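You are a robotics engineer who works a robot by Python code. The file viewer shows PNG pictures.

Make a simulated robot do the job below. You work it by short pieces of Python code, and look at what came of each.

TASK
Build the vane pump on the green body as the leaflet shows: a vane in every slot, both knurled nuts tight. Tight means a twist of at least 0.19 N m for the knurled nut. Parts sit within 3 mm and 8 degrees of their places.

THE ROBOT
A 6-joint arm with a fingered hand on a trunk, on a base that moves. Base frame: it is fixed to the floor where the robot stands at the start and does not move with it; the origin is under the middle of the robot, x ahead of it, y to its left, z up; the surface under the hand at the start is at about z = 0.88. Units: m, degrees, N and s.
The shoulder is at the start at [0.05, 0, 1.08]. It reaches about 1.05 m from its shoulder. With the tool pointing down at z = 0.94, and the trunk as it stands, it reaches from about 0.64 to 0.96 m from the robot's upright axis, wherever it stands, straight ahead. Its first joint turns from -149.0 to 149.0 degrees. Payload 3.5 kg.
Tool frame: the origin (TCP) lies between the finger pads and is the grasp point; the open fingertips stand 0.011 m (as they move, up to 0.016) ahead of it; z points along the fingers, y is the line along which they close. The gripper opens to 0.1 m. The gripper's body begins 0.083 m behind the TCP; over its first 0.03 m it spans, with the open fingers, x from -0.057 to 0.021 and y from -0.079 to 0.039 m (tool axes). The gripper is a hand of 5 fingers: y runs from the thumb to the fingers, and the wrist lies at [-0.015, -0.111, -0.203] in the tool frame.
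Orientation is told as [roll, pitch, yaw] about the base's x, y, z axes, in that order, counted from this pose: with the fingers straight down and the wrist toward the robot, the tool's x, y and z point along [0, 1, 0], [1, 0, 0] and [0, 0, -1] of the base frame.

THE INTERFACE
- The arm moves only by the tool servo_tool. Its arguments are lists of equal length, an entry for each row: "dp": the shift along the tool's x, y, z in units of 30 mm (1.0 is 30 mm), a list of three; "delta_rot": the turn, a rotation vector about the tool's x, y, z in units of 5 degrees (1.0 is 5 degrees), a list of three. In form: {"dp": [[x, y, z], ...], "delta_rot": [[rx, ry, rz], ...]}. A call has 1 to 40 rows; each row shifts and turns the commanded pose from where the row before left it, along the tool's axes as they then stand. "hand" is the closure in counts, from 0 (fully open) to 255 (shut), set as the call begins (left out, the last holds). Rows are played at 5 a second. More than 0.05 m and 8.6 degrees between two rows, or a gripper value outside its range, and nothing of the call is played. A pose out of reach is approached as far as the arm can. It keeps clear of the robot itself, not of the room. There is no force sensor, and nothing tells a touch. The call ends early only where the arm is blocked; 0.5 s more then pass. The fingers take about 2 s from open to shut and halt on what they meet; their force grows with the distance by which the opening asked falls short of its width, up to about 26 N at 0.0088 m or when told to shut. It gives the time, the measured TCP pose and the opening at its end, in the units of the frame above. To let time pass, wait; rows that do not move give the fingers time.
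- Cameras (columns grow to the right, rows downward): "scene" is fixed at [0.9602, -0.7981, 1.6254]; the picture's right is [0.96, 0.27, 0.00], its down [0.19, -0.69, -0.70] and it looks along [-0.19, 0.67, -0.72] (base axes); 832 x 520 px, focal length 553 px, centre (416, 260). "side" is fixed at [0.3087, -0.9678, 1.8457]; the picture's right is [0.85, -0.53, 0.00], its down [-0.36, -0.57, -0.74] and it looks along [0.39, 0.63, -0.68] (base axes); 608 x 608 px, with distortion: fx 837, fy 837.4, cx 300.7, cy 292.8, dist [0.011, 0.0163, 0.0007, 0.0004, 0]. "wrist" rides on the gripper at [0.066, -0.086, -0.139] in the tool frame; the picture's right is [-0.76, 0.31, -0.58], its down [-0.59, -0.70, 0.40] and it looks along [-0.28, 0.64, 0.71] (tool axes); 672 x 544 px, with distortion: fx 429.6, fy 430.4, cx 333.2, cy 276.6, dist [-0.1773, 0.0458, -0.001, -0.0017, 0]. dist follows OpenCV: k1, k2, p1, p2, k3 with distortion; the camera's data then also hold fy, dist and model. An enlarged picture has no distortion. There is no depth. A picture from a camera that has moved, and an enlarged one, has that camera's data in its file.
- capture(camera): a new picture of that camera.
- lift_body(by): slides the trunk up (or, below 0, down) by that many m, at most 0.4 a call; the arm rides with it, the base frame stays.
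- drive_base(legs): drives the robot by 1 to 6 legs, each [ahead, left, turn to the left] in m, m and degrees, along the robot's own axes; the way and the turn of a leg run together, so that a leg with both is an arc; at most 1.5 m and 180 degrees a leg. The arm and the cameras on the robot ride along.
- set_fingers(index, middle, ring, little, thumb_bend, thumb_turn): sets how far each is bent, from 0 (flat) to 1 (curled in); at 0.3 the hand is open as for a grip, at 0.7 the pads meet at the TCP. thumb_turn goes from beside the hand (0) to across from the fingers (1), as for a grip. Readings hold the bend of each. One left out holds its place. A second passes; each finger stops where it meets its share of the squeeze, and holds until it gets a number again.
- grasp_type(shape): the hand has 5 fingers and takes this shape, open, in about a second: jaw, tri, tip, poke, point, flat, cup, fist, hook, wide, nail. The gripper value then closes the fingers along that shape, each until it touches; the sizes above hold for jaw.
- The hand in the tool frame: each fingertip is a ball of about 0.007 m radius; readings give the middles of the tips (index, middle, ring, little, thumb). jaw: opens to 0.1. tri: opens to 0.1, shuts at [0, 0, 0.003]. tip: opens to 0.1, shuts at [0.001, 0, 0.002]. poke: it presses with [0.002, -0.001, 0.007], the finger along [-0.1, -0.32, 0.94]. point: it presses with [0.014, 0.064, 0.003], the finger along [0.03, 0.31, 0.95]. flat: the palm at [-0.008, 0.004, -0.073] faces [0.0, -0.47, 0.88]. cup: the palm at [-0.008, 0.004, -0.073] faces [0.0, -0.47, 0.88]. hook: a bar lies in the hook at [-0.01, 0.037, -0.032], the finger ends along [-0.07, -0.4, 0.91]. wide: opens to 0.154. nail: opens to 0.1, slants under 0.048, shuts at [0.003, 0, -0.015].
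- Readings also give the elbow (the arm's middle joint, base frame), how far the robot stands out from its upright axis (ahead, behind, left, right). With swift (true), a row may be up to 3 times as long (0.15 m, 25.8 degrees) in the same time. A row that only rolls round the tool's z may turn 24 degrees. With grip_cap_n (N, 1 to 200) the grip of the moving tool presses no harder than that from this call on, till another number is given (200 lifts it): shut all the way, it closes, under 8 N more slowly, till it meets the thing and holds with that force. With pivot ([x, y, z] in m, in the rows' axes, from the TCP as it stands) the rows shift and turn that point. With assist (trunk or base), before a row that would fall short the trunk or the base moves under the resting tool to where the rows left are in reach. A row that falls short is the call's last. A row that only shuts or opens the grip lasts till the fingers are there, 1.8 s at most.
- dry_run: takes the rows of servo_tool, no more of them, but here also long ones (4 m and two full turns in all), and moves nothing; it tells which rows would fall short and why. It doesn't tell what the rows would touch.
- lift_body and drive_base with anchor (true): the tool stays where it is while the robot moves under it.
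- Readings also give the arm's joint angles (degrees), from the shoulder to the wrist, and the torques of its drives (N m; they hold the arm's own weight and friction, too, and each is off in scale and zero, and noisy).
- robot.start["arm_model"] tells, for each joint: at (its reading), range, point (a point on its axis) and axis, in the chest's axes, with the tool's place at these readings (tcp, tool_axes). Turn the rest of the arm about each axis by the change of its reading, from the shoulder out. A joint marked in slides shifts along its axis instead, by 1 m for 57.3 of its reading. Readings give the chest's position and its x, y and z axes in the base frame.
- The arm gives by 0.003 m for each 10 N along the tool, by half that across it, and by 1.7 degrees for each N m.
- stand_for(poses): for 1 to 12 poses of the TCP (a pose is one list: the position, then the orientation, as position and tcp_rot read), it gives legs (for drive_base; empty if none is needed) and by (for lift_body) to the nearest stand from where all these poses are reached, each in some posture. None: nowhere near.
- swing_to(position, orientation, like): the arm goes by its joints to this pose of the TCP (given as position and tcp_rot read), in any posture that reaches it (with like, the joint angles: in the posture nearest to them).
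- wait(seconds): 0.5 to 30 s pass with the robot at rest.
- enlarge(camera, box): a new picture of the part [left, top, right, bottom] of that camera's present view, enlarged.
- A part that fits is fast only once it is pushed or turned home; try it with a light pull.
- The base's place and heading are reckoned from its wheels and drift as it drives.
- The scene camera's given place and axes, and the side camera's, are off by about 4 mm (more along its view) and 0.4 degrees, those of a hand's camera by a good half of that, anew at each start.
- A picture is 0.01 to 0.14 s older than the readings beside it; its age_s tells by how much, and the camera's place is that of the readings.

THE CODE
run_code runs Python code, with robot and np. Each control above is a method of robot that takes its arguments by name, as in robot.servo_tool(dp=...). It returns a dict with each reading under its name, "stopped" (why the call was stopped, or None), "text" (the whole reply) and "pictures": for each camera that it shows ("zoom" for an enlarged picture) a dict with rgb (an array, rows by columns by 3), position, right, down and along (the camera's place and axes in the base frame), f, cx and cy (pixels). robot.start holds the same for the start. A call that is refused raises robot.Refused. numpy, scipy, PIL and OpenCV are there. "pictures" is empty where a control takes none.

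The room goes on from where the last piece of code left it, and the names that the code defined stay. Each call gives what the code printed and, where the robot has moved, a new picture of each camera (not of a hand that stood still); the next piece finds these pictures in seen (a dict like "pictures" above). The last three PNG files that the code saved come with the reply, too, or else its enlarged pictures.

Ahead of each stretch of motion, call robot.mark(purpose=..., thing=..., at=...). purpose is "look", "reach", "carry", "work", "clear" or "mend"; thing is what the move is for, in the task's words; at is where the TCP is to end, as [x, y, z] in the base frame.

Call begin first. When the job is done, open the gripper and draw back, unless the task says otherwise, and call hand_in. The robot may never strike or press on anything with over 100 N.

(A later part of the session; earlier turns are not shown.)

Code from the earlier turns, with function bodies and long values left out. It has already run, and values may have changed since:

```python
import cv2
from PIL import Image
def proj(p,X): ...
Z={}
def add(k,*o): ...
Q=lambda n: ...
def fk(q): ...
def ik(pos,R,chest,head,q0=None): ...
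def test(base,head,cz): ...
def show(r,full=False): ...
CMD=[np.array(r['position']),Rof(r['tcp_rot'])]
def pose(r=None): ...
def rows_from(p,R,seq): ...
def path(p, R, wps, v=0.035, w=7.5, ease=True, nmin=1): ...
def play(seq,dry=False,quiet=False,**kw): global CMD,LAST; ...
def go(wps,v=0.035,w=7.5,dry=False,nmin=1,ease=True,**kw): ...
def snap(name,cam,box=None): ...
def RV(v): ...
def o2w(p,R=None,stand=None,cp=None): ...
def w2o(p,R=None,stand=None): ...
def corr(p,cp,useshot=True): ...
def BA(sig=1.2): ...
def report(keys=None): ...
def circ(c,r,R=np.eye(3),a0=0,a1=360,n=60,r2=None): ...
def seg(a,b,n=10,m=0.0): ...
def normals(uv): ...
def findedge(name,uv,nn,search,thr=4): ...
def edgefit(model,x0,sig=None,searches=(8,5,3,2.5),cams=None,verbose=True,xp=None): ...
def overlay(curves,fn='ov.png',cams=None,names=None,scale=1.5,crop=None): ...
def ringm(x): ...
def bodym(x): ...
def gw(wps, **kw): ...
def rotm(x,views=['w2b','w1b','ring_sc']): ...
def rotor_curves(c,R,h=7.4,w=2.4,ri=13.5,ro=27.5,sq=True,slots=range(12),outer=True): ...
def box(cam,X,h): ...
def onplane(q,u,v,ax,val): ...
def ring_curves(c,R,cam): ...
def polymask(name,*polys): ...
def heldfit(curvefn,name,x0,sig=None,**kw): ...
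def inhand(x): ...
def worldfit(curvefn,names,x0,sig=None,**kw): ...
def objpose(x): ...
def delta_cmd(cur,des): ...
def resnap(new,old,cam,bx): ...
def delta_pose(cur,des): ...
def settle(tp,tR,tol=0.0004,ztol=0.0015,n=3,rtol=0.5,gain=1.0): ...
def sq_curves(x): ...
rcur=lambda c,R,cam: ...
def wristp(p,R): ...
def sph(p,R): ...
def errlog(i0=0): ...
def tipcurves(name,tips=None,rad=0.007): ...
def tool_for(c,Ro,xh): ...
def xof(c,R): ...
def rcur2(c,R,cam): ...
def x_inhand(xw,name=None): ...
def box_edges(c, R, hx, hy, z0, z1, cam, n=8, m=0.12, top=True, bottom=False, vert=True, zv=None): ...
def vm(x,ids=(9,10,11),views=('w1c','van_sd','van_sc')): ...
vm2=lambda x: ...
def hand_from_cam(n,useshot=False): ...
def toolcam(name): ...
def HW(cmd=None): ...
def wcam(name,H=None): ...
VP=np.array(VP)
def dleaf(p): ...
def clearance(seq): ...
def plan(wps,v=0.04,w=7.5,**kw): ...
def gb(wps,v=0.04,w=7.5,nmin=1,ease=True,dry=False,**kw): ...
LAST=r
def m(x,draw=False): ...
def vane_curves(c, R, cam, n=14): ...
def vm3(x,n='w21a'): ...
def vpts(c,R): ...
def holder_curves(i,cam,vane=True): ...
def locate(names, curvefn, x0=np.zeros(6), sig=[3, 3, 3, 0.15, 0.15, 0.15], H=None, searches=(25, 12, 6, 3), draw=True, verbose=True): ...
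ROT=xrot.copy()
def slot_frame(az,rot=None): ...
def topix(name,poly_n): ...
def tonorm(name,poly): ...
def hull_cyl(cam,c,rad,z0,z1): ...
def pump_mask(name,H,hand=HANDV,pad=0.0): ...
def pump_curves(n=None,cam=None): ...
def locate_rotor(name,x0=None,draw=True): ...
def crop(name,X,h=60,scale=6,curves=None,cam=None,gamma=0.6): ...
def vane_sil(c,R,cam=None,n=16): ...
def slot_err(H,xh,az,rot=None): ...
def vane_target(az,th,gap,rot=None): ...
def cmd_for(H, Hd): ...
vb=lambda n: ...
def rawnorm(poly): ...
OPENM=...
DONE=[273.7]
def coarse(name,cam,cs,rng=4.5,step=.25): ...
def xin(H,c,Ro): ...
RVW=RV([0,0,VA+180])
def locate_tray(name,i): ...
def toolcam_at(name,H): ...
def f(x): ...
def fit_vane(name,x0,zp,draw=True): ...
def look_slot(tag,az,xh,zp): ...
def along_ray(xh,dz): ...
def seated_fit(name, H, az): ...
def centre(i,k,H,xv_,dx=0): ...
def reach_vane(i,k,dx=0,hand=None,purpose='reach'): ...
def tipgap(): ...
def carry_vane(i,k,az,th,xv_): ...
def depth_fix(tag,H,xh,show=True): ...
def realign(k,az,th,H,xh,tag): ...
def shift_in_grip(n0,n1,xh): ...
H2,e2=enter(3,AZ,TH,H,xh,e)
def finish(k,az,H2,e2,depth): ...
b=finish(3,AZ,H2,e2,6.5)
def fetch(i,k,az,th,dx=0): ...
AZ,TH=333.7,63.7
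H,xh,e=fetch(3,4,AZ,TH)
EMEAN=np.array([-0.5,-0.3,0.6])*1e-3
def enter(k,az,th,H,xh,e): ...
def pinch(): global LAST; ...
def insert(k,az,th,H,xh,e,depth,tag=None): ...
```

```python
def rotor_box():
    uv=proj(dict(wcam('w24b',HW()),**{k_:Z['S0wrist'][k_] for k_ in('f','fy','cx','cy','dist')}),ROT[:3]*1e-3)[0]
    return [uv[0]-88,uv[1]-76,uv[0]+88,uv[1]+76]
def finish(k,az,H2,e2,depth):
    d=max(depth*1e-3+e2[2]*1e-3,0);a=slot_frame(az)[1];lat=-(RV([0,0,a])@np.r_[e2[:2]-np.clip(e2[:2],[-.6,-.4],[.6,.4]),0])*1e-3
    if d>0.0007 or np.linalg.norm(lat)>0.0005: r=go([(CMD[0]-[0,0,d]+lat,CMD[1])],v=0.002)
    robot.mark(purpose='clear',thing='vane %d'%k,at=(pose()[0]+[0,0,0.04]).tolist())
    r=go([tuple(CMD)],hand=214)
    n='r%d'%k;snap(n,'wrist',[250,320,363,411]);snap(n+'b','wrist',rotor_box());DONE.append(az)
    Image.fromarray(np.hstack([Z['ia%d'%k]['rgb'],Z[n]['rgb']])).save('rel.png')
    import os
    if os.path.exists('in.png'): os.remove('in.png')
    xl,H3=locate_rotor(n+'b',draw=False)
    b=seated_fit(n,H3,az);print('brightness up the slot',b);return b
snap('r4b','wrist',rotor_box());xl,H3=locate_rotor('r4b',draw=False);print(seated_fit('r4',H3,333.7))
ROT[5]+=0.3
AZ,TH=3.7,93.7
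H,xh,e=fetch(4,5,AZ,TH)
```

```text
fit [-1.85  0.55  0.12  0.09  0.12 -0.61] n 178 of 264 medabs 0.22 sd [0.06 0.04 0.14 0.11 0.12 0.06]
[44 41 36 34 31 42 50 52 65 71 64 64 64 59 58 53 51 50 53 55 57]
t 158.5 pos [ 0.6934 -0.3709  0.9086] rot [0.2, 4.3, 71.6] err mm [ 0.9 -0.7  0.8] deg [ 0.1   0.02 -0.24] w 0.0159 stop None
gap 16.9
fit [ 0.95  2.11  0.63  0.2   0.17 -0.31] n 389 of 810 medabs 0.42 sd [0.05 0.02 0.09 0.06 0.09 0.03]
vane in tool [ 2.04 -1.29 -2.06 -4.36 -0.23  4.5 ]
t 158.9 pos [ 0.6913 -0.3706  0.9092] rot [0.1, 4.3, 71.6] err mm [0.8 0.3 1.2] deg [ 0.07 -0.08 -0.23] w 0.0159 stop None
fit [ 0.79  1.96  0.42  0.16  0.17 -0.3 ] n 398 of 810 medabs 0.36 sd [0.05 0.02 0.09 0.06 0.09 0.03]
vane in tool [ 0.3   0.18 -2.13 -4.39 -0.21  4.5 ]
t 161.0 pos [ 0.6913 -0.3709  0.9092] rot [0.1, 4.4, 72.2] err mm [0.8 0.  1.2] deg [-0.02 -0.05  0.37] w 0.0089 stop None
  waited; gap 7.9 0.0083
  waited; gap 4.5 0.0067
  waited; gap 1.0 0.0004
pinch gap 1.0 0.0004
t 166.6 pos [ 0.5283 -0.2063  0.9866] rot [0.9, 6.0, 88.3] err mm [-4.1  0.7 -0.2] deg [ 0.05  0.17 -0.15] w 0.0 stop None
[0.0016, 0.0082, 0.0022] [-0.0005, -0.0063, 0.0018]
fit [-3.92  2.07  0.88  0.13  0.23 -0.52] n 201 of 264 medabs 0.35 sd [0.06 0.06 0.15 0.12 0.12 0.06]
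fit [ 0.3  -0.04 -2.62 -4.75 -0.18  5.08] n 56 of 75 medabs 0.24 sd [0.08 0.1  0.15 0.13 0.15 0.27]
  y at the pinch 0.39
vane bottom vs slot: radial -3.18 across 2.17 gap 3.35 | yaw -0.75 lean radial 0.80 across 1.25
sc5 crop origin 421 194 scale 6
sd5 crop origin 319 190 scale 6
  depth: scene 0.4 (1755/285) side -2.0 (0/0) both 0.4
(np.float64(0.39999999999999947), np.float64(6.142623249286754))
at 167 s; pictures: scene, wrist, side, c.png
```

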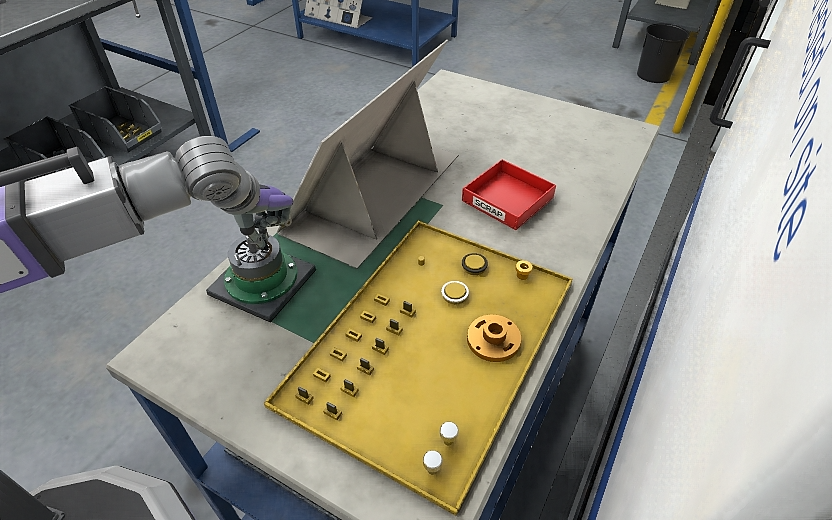

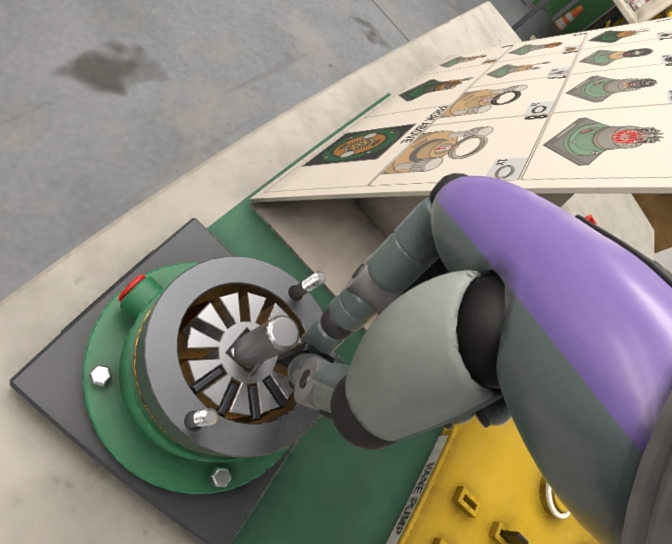

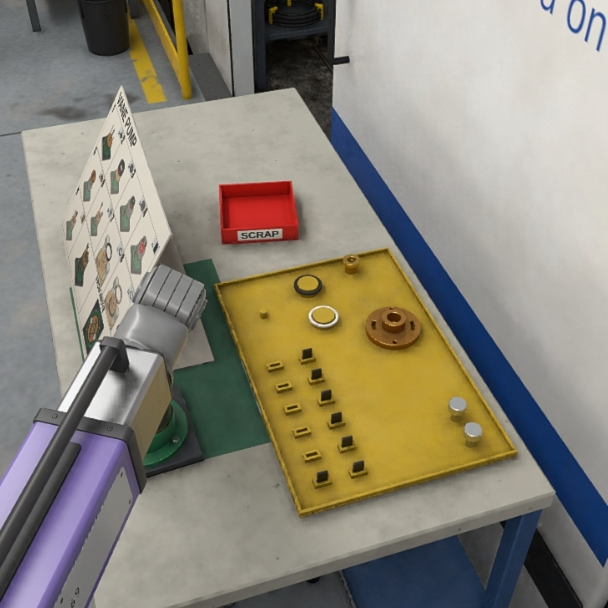

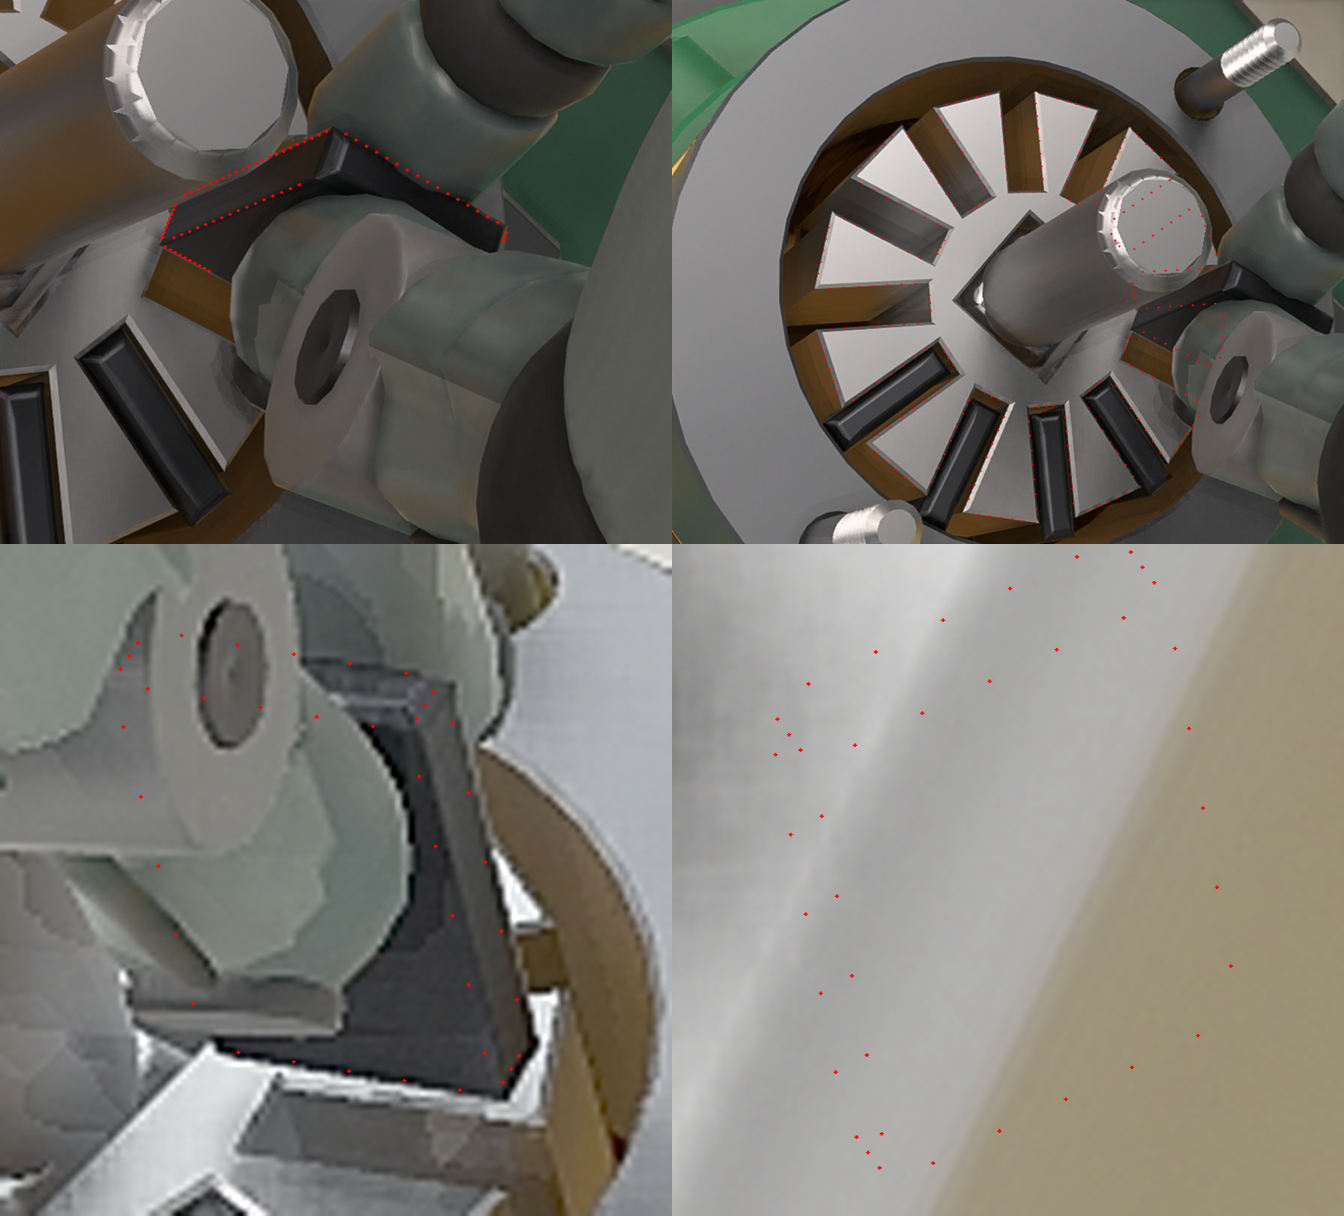

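```python
def insert(k,az,th,H,xh,e,depth,tag=None):
    tag=tag or str(k)
    if abs(e[1])>2.5 or abs(e[0])>2.5:
        tag+='b';H,xh,e=realign(k,az,th,H,xh,tag)
    H2,e2=enter(k,az,th,H,xh,e);sh,mx=shift_in_grip('a'+tag,'ia%d'%k,xh)
    assert sh<0.9 and mx>0.8 and e2[2]<-2.0,'check the entry'
    b=finish(k,az,H2,e2,depth);sh,mx=shift_in_grip('a'+tag,'r%d'%k,xh);assert (mx<0.85 or sh>3) and b[7:12].mean()>b[:4].min()+15,'check the seat'
xh=along_ray(xh,0.3)
insert(5,AZ,TH,H,xh,e,8.5)
AZ,TH=33.7,123.7
PUMPERR=np.array([-2.5,1.3,0.8])*1e-3;TRAYERR=np.array([-0.4,1.9,0.7])*1e-3
H,xh,e=fetch(5,6,AZ,TH)
```

```text
t 167.3 pos [ 0.5321 -0.2094  0.9887] rot [0.2, 5.0, 89.2] err mm [-3.2  0.2  2.1] deg [-0.27  0.16  0.08] w 0.0 stop None
fit [-2.78  1.99  1.38  0.01  0.11 -0.29] n 204 of 264 medabs 0.34 sd [0.06 0.06 0.15 0.11 0.12 0.06]
fit [ 0.5  -0.44 -2.35 -5.31 -0.63  4.23] n 65 of 75 medabs 0.22 sd [0.08 0.11 0.14 0.13 0.14 0.33]
  y at the pinch 0.02
vane bottom vs slot: radial 1.04 across -0.51 gap 3.38 | yaw -0.61 lean radial -0.62 across -0.38
sc5b crop origin 428 204 scale 6
sd5b crop origin 340 192 scale 6
t 169.2 pos [ 0.5317 -0.2085  0.9792] rot [0.7, 5.2, 89.8] err mm [-2.  -0.3 -0.3] deg [-0.03  0.06  0.03] w 0.0 stop None
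fit [-2.85  1.18  1.    0.11  0.08 -0.36] n 185 of 264 medabs 0.34 sd [0.05 0.06 0.15 0.12 0.12 0.06]
hand vs wanted [-0.86 -0.01 -0.11] torque 14.74
vane bottom vs slot: radial -0.85 across 0.09 gap -4.11 | yaw -0.08 lean radial -0.04 across -0.10
  shift in grip (mm in picture) [0.07 0.  ] match 0.98
t 170.2 pos [ 0.5317 -0.2094  0.9753] rot [0.7, 5.2, 89.8] err mm [-2.2 -1.3  0.2] deg [-0.03  0.06  0.03] w 0.0 stop None
t 171.3 pos [ 0.5316 -0.2094  0.9754] rot [0.7, 5.2, 89.8] err mm [-2.3 -1.3  0.3] deg [-0.03  0.06  0.03] w 0.0135 stop None
fit [-2.3   0.93  1.35  0.09  0.09 -0.35] n 177 of 264 medabs 0.36 sd [0.05 0.06 0.16 0.12 0.12 0.06]
brightness up the slot [39 38 36 35 33 45 51 56 62 69 64 59 64 63 59 65 62 60 65 59 58]
  shift in grip (mm in picture) [-3.6  1.2] match 0.44
t 174.5 pos [ 0.68   -0.4144  0.9084] rot [0.1, 4.5, 71.8] err mm [-1.3 -1.   0.4] deg [-0.12 -0.02 -0.03] w 0.0163 stop None
gap 17.7
fit [-1.94  1.5   0.28  0.2  -0.11 -0.15] n 131 of 486 medabs 0.32 sd [0.2  0.13 0.36 0.12 0.14 0.15]
vane in tool [-0.94  0.83 -2.39 -4.27  0.04  4.35]
t 175.0 pos [ 0.681  -0.4127  0.909 ] rot [0.1, 4.5, 71.8] err mm [-1.8  0.3  0.6] deg [-0.12 -0.02 -0.03] w 0.0163 stop None
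fit [-1.64  2.57  0.53  0.18 -0.04 -0.07] n 124 of 486 medabs 0.34 sd [0.2  0.14 0.39 0.12 0.14 0.16]
vane in tool [ 0.36 -1.09 -1.57 -4.32 -0.01  4.26]
t 177.3 pos [ 0.6809 -0.4127  0.909 ] rot [0.1, 4.5, 71.8] err mm [-1.9  0.3  0.6] deg [-0.12 -0.02 -0.03] w 0.0044 stop None
  waited; gap 6.0 0.0055
  waited; gap 3.8 0.0109
  waited; gap 10.6 0.0128
  waited; gap 10.2 0.0121
  waited; gap 8.9 0.0163
pinch gap 8.9 0.0163
Traceback (most recent call last):
  File "code80", line 13, in <module>
    H,xh,e=fetch(5,6,AZ,TH)
           ~~~~~^^^^^^^^^^^
  File "code77", line 17, in fetch
    pinch();H,xh,e=carry_vane(i,k,az,th,xv_);print(depth_fix(str(k),H,xh));return H,xh,e
    ~~~~~^^
  File "code78", line 21, in pinch
    print('pinch gap',tipgap(),LAST['grip_width']);assert tipgap()<3.0
                                                          ^^^^^^^^^^^^
AssertionError
at 181 s; pictures: scene, wrist, side, c.png, rel.png, ov.png
```

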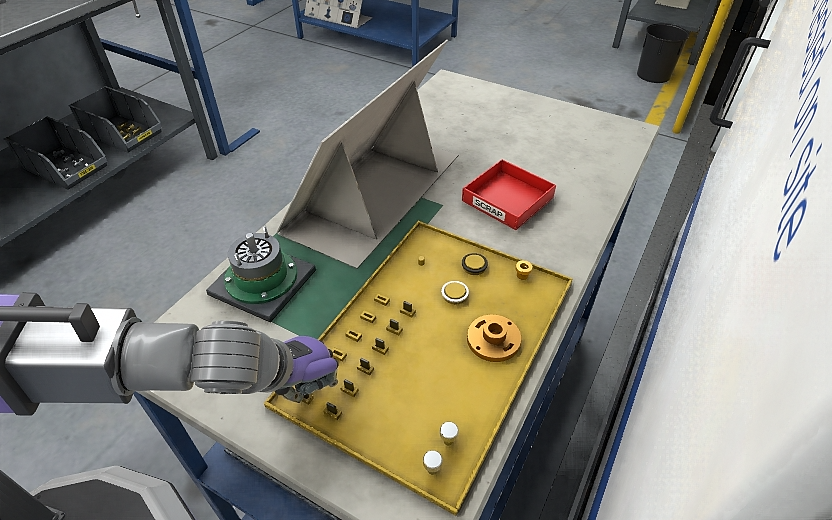

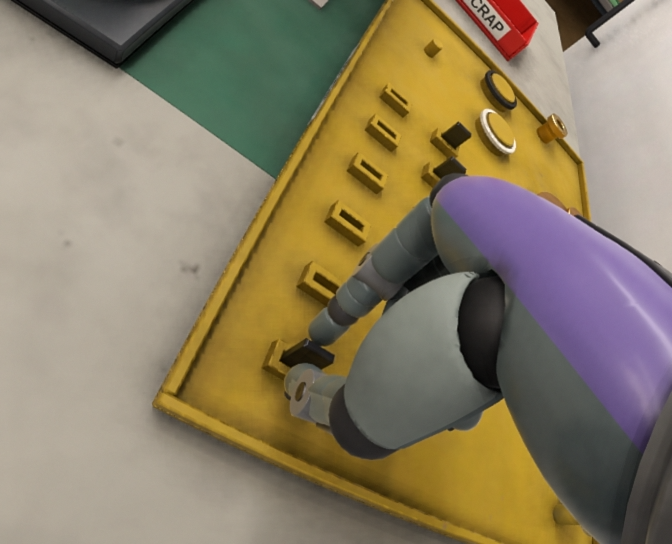

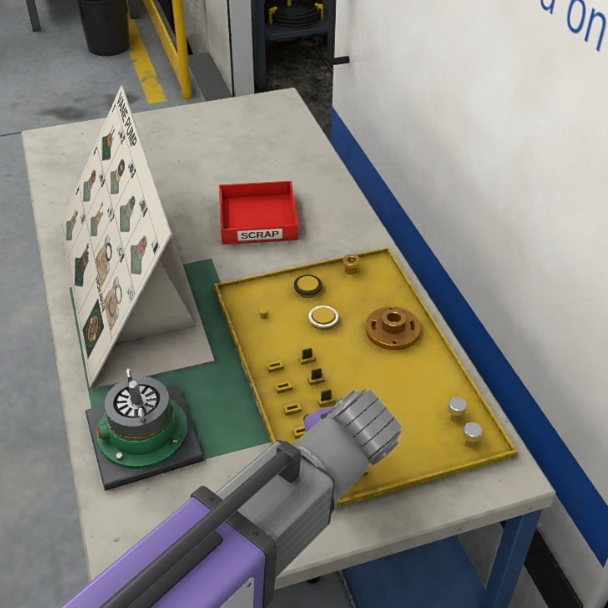

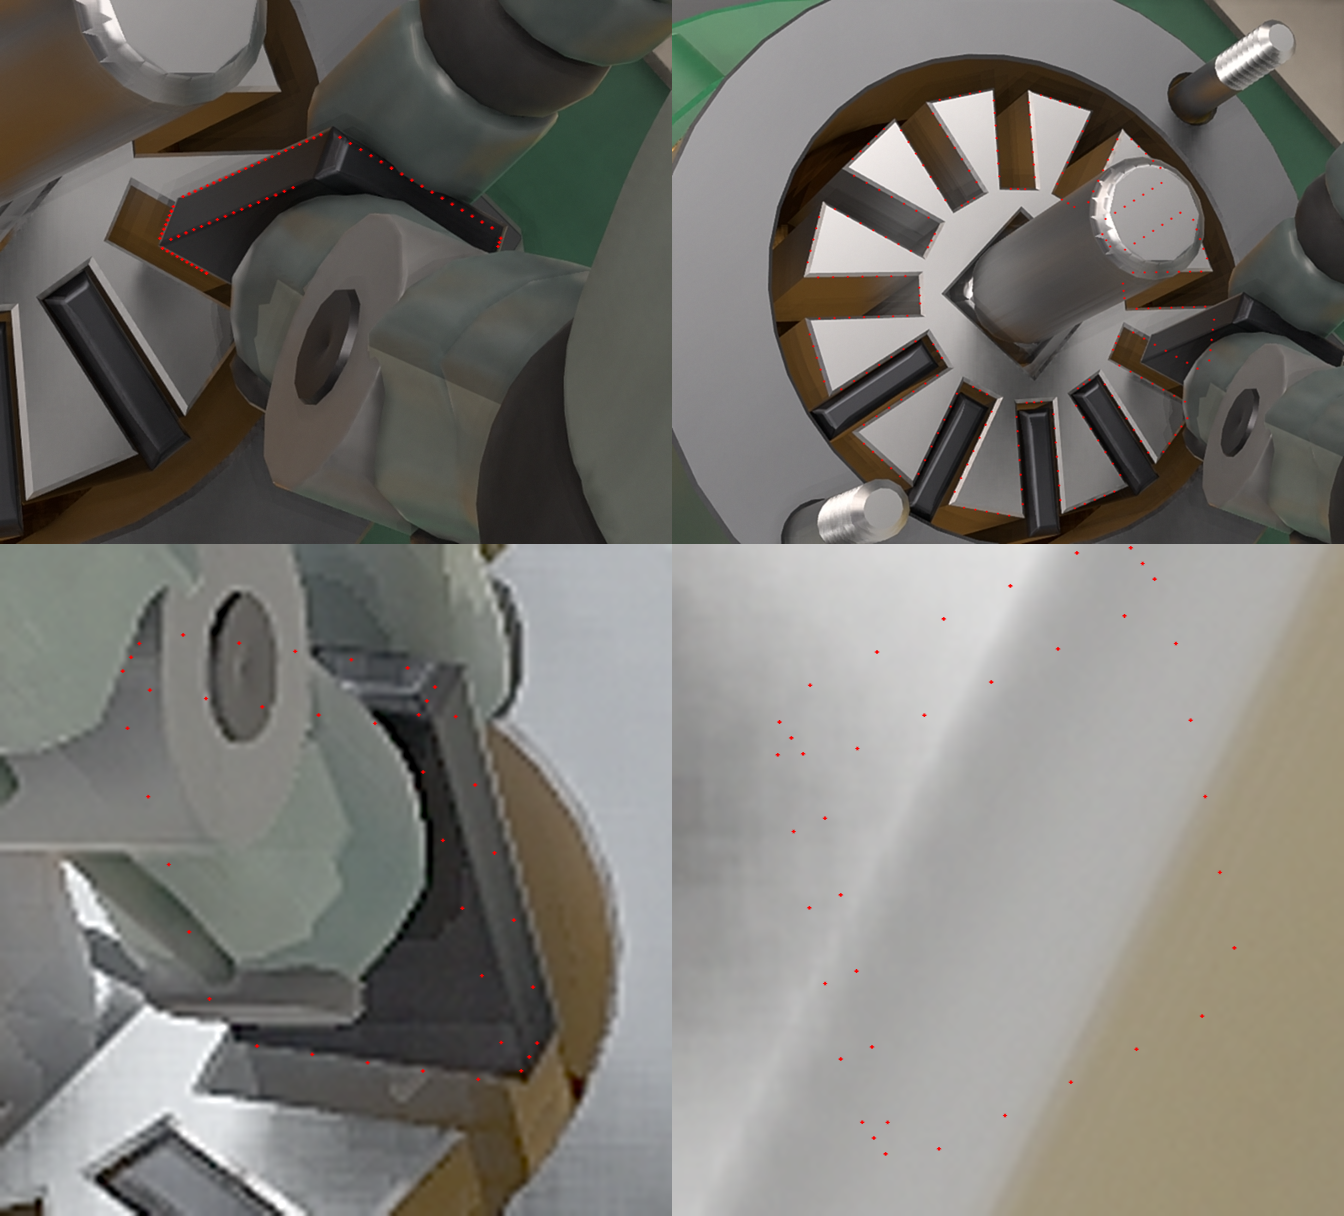

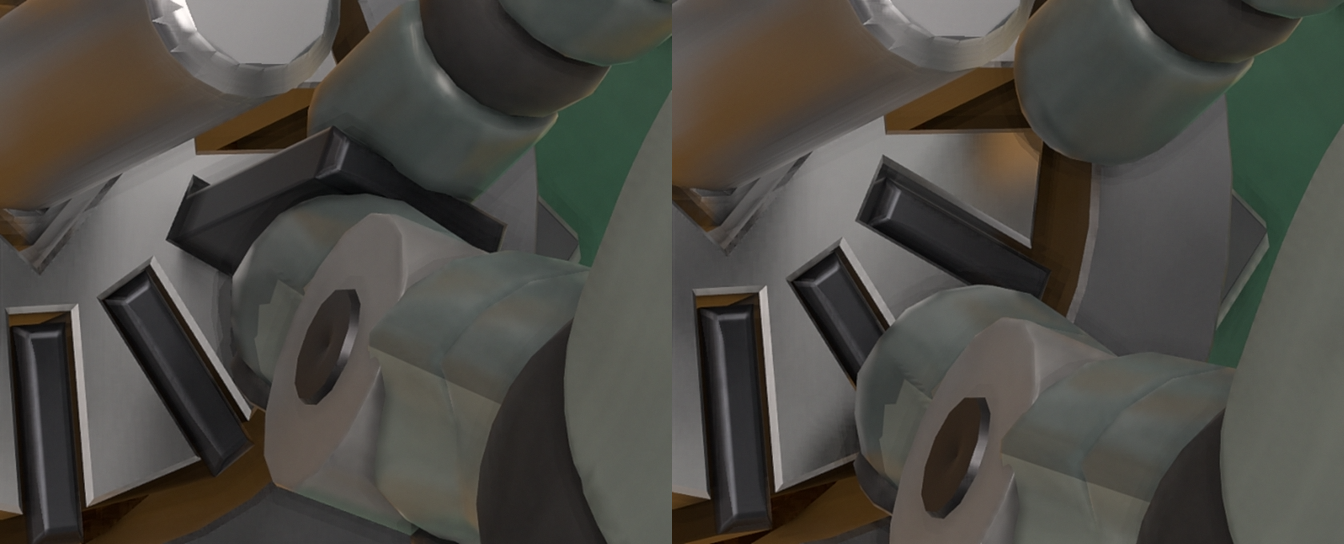

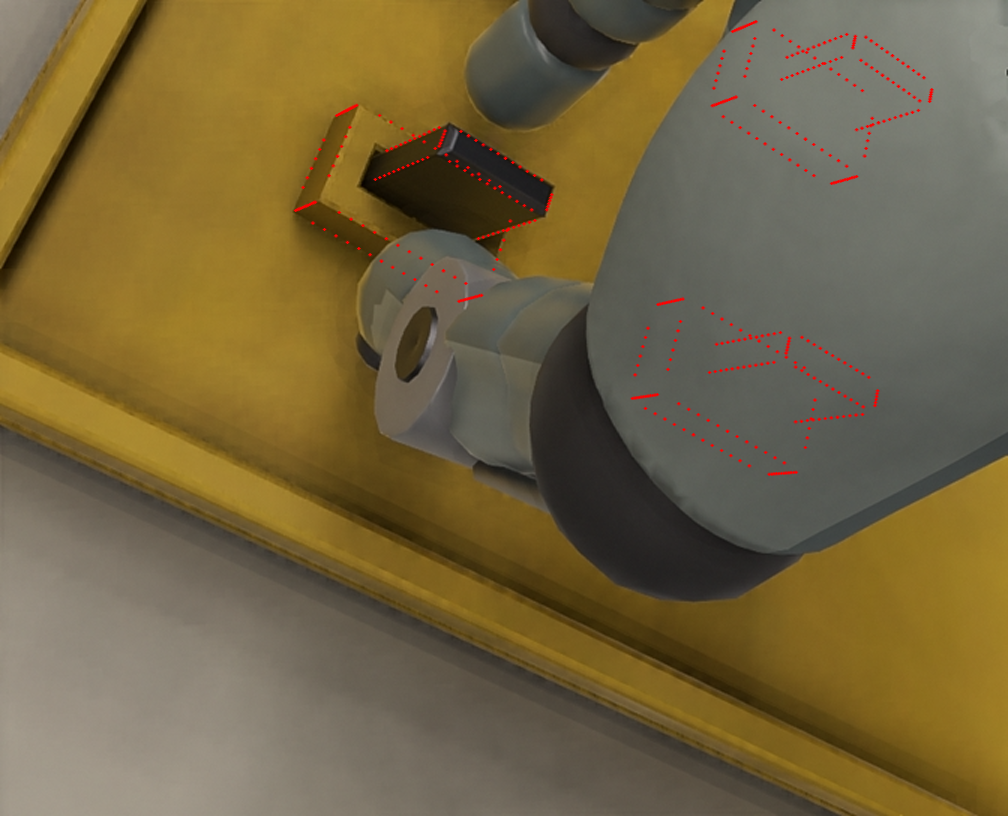

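```python
def pinch(cap=18):
    global LAST
    r=play([tuple(CMD)]*3,hand=255,grip_cap_n=cap);print('  gap',tipgap())
    for j in range(5):
        if tipgap()<2.2: break
        LAST=robot.wait(seconds=0.6);print('  waited; gap',tipgap(),LAST['grip_width'])
    print('pinch gap',tipgap(),LAST['grip_width']);assert tipgap()<3.0
snap('g6a','wrist',[250,320,363,411])
pinch();snap('g6','wrist',[250,320,363,411]);Image.fromarray(np.hstack([Z['g6a']['rgb'],Z['g6']['rgb']])).save('g.png');print(LAST['fingertips'])
```

```text
t 184.7 pos [ 0.6808 -0.413   0.909 ] rot [0.1, 4.5, 71.8] err mm [-2.   0.   0.6] deg [-0.12 -0.02 -0.03] w 0.0144 stop None
  gap 11.7
  waited; gap 11.7 0.0172
  waited; gap 14.7 0.0152
  waited; gap 12.2 0.0208
  waited; gap 13.1 0.0225
  waited; gap -0.4 0.0218
pinch gap -0.4 0.0218
[[0.0015, 0.0092, 0.0019], [-0.0095, -0.0135, -0.0353], [-0.0228, -0.0174, -0.0451], [-0.0327, -0.0169, -0.0532], [0.0006, -0.0044, -0.0011]]
at 189 s; pictures: scene, wrist, side, g.png
```

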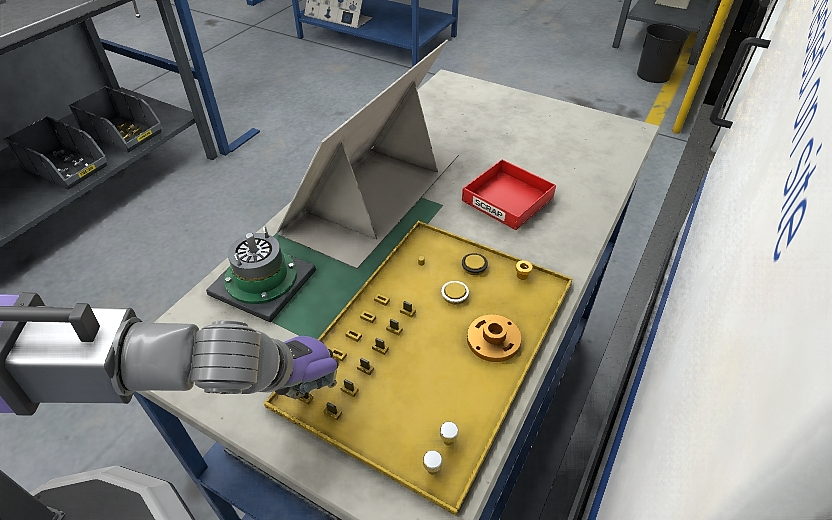

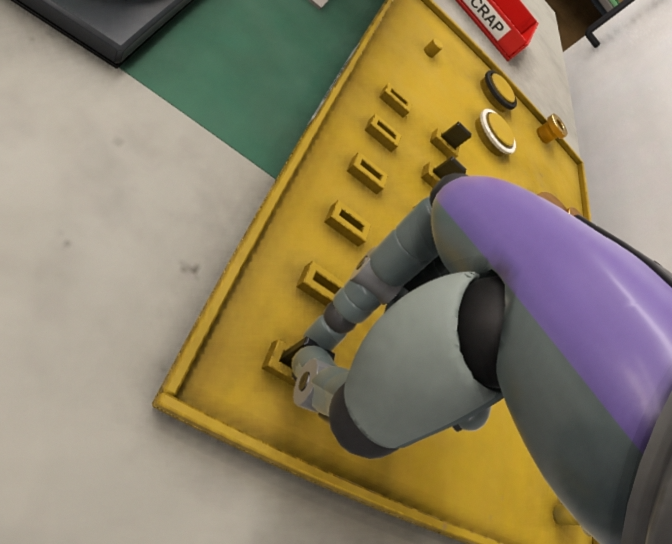

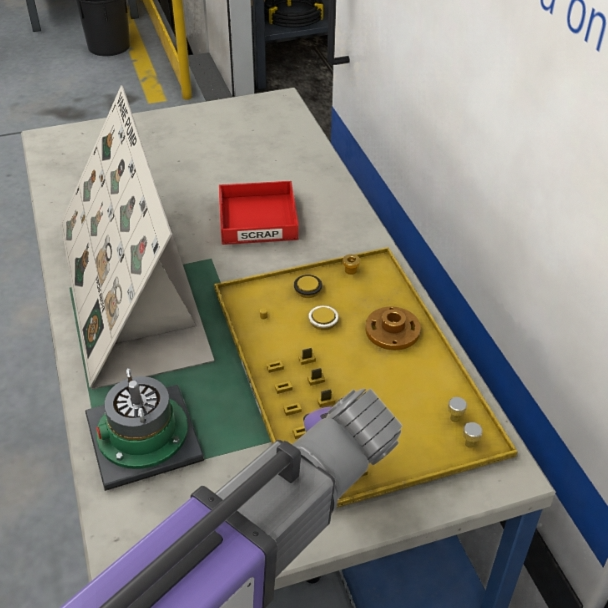

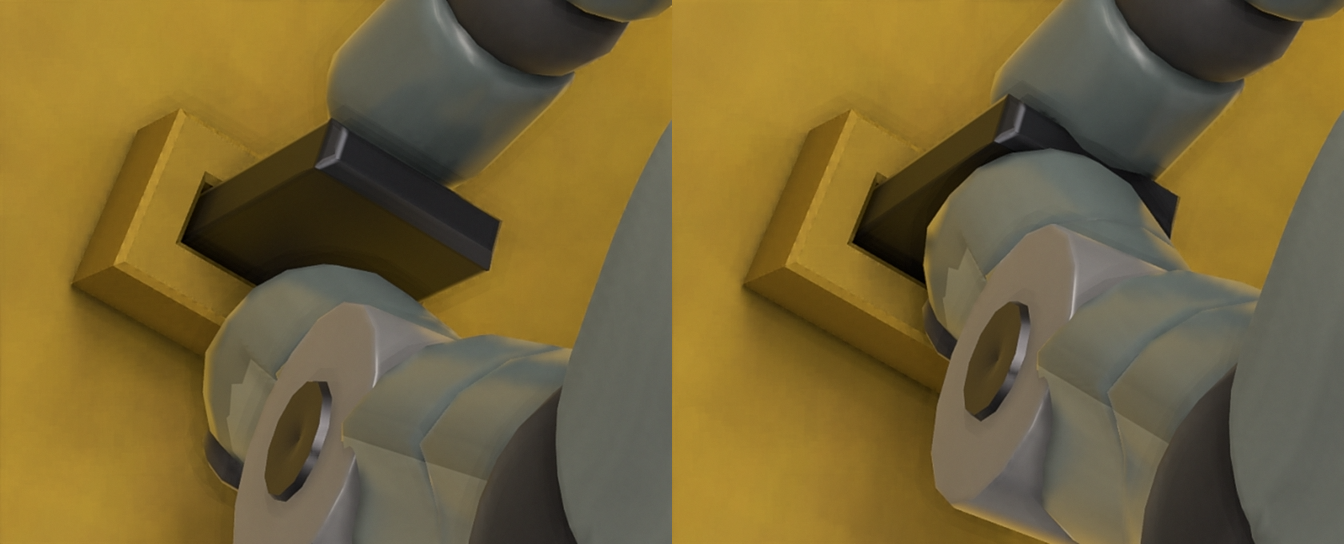

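```python
robot.mark(purpose='mend',thing='vane 6',at=LAST['position'])
LAST=robot.set_fingers(index=0.62,thumb_bend=0.62,middle=1.0,ring=1.0,little=1.0)
print(LAST['text'])
snap('g6b','wrist',[250,320,363,411]);snap('sc6x','scene',box('scene',VP[5]+[0,0,0.02],70))
```

```text
time_s: 190.2
position: [0.6808, -0.413, 0.909]
tcp_rot: [0.1, 4.5, 71.8]
grip_width: 0.0211
shape: fingers
bend: [0.61, 1.0, 0.99, 1.0, 0.62, 1.0]
fingertips: [[0.0053, 0.0165, 0.0042], [-0.0094, -0.0189, -0.0447], [-0.0234, -0.0208, -0.0487], [-0.0312, -0.0196, -0.057], [-0.0021, -0.0186, 0.0031]]
joint angles: [-18.9, 84.9, 0.0, 4.4, 28.2, -67.1, -61.0]
joint torques: [-0.38, 15.62, -1.28, -3.1, 0.66, 0.34, -0.02]
elbow: [0.5703, -0.5394, 1.1321]
trunk travel left (down, up): [-0.666, 0.044]
robot x, y, heading: [0.0866, -0.6778, -1.0]
stands out: [0.657, 0.348, 0.324, 0.31]
chest position: [0.0874, -0.6772, 1.1716]
chest axes: [[0.9998, -0.019, -0.0007], [0.019, 0.9998, -0.0012], [0.0007, 0.0011, 1.0]]
at 190 s; pictures: scene, wrist, side, 314_zoom.png, 315_zoom.png
```

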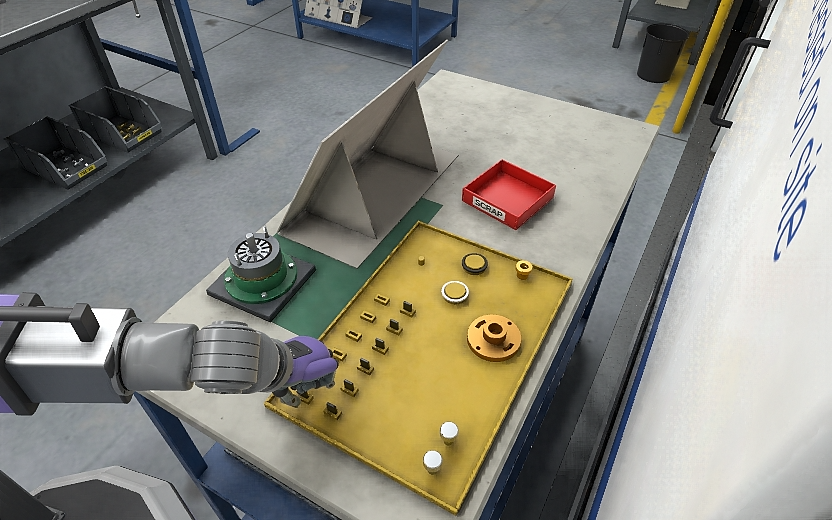

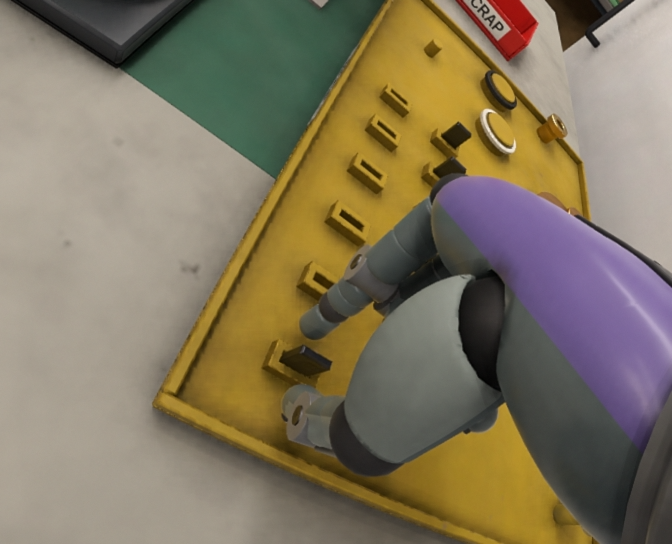

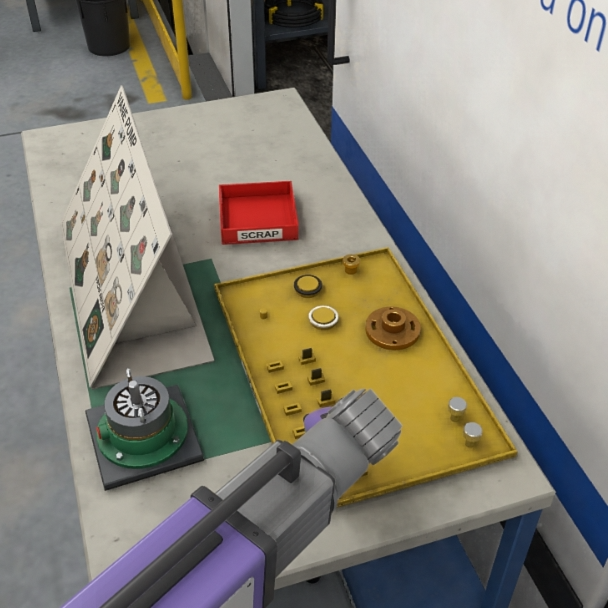

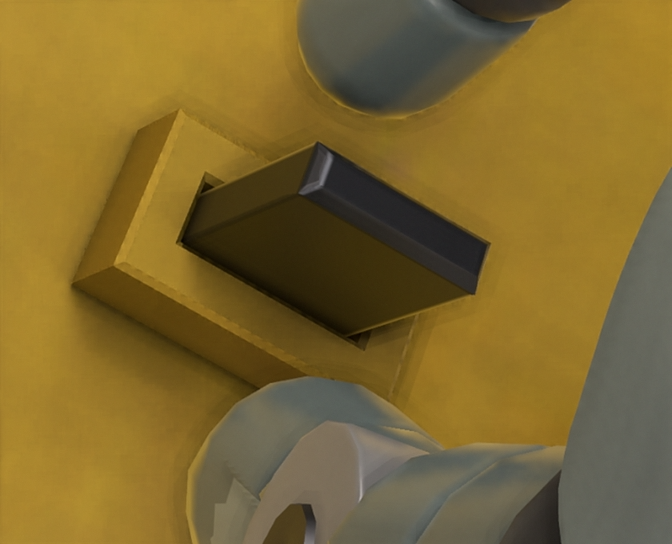

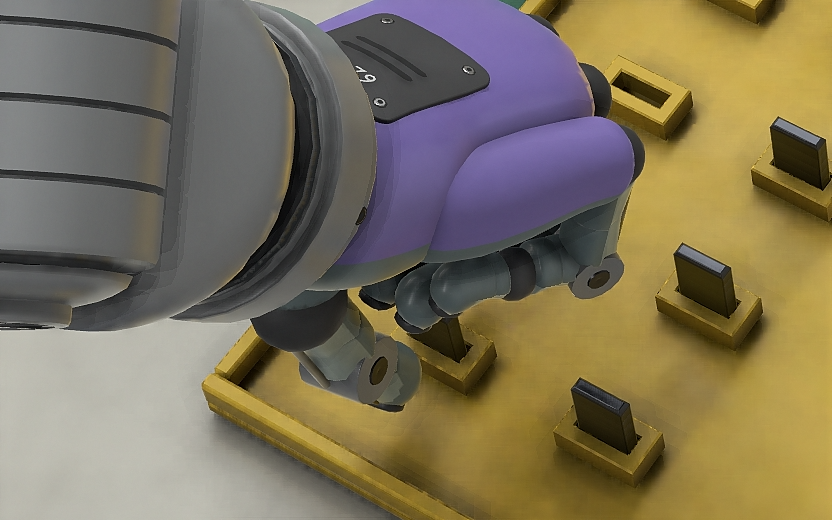

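```python
LAST=robot.set_fingers(thumb_turn=0.9)
print(LAST['bend'],LAST['fingertips'],LAST['grip_width'])
snap('g6c','wrist',[215,290,385,450]);o,cm=tipcurves('g6c');overlay(o,'tips.png',cams=cm,scale=1.3)
```

```text
[0.6, 1.0, 0.99, 1.0, 0.61, 0.94] [[0.0051, 0.0179, 0.0031], [-0.0094, -0.0189, -0.0447], [-0.0234, -0.0208, -0.0487], [-0.0312, -0.0196, -0.057], [0.0129, -0.0199, 0.0036]] 0.0231
at 191 s; pictures: scene, wrist, side, tips.png
```

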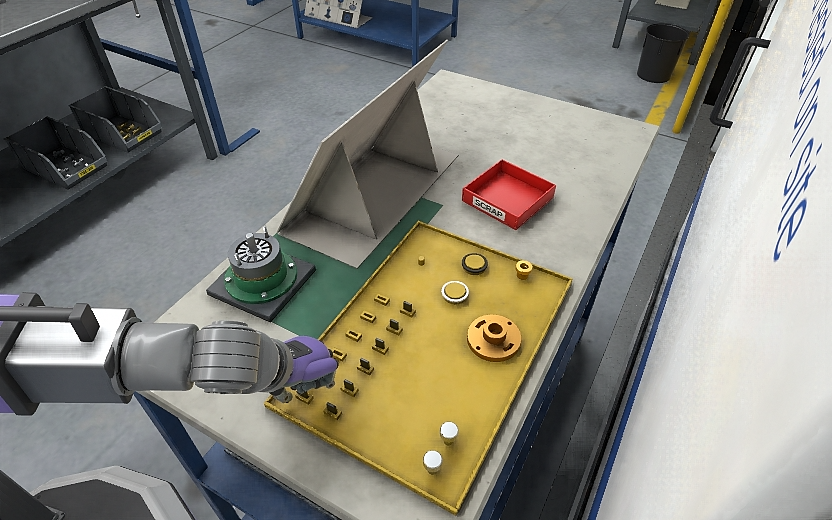

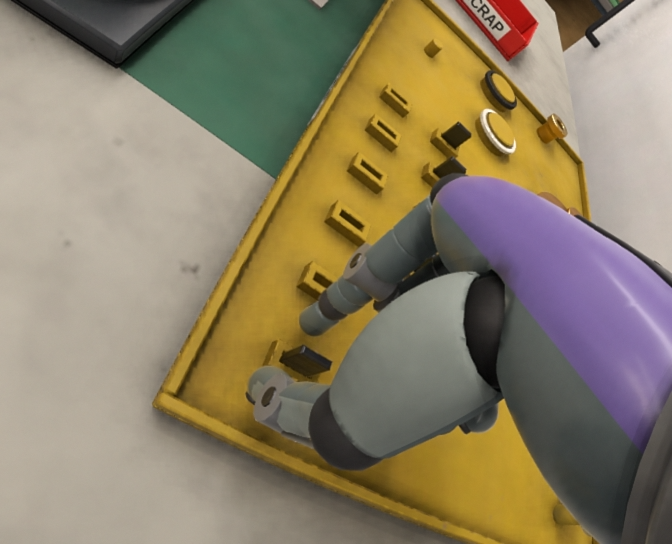

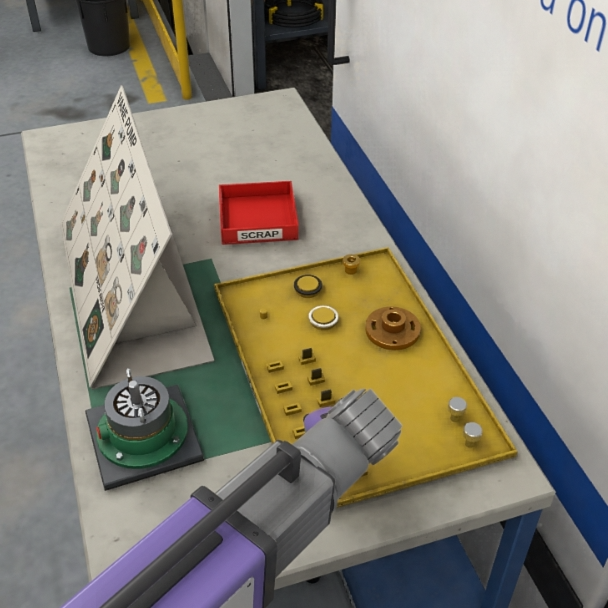

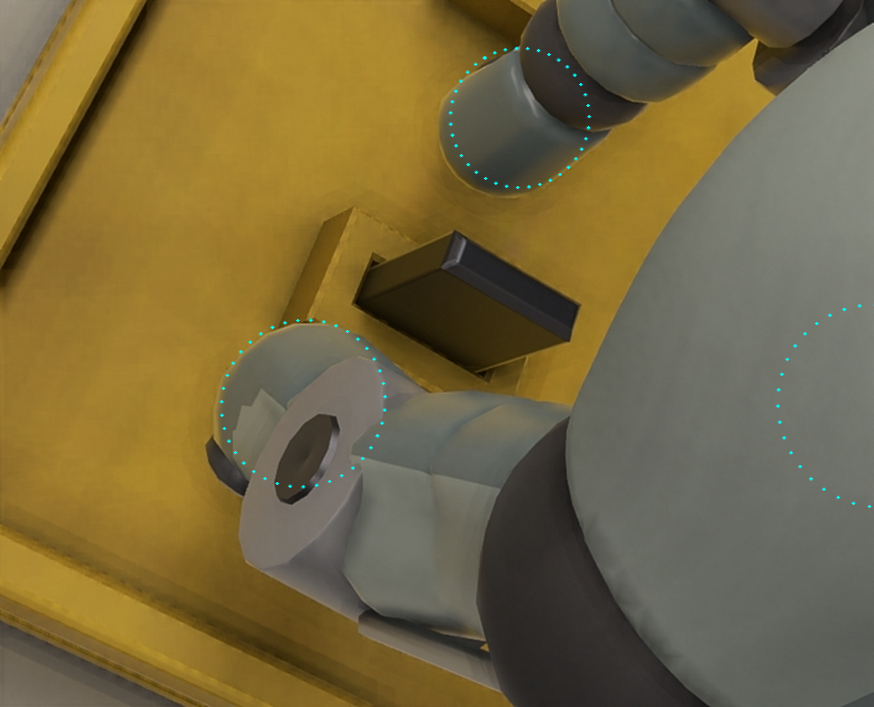

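```python
H=(HW()[0]+np.array([-1.64,2.57,0.53])*1e-3,HW()[1])
XPICK=np.array([5.3,-0.4,-1.9,-1.5,0,0.0])
r=play([cmd_for(H,tool_for(VP[5],RVW,XPICK))]*2)
LAST=robot.set_fingers(thumb_turn=0.953,index=0.635,thumb_bend=0.635);print(LAST['bend'],LAST['fingertips'],LAST['grip_width'])
snap('p6c','wrist',[200,310,440,520])
OPENM=[tonorm('g6c',[(440,-60),(395,45),(335,80),(332,130),(385,160),(470,110),(560,70),(620,70),(700,-60)]),
       tonorm('w20a',[(700,0),(586,106),(516,218),(460,300),(400,300),(350,272),(280,255),(228,310),(230,392),(250,469),(350,514),(420,560),(700,560)]),OPENM[2]]
xl,H=locate_tray('p6c',5);xv_=xin(H,VP[5],RVW);print(np.round(xv_,2))
```

```text
t 191.8 pos [ 0.6853 -0.4166  0.9081] rot [-0.2, 1.4, 76.0] err mm [-2.1 -1.8 -0.1] deg [-0.09 -0.34 -0.03] w 0.0231 stop None
[0.64, 1.0, 0.99, 1.0, 0.62, 0.98] [[0.0059, 0.0158, 0.0047], [-0.0094, -0.0189, -0.0447], [-0.0234, -0.0208, -0.0487], [-0.0312, -0.0196, -0.057], [0.0053, -0.0181, 0.0028]] 0.019
fit [-2.26  0.41  1.78  0.05  0.13 -0.03] n 125 of 486 medabs 0.31 sd [0.17 0.16 0.34 0.12 0.13 0.16]
[ 5.21  1.88 -0.7  -1.49 -0.15  0.02]
at 193 s; pictures: scene, wrist, side, ov.png
```

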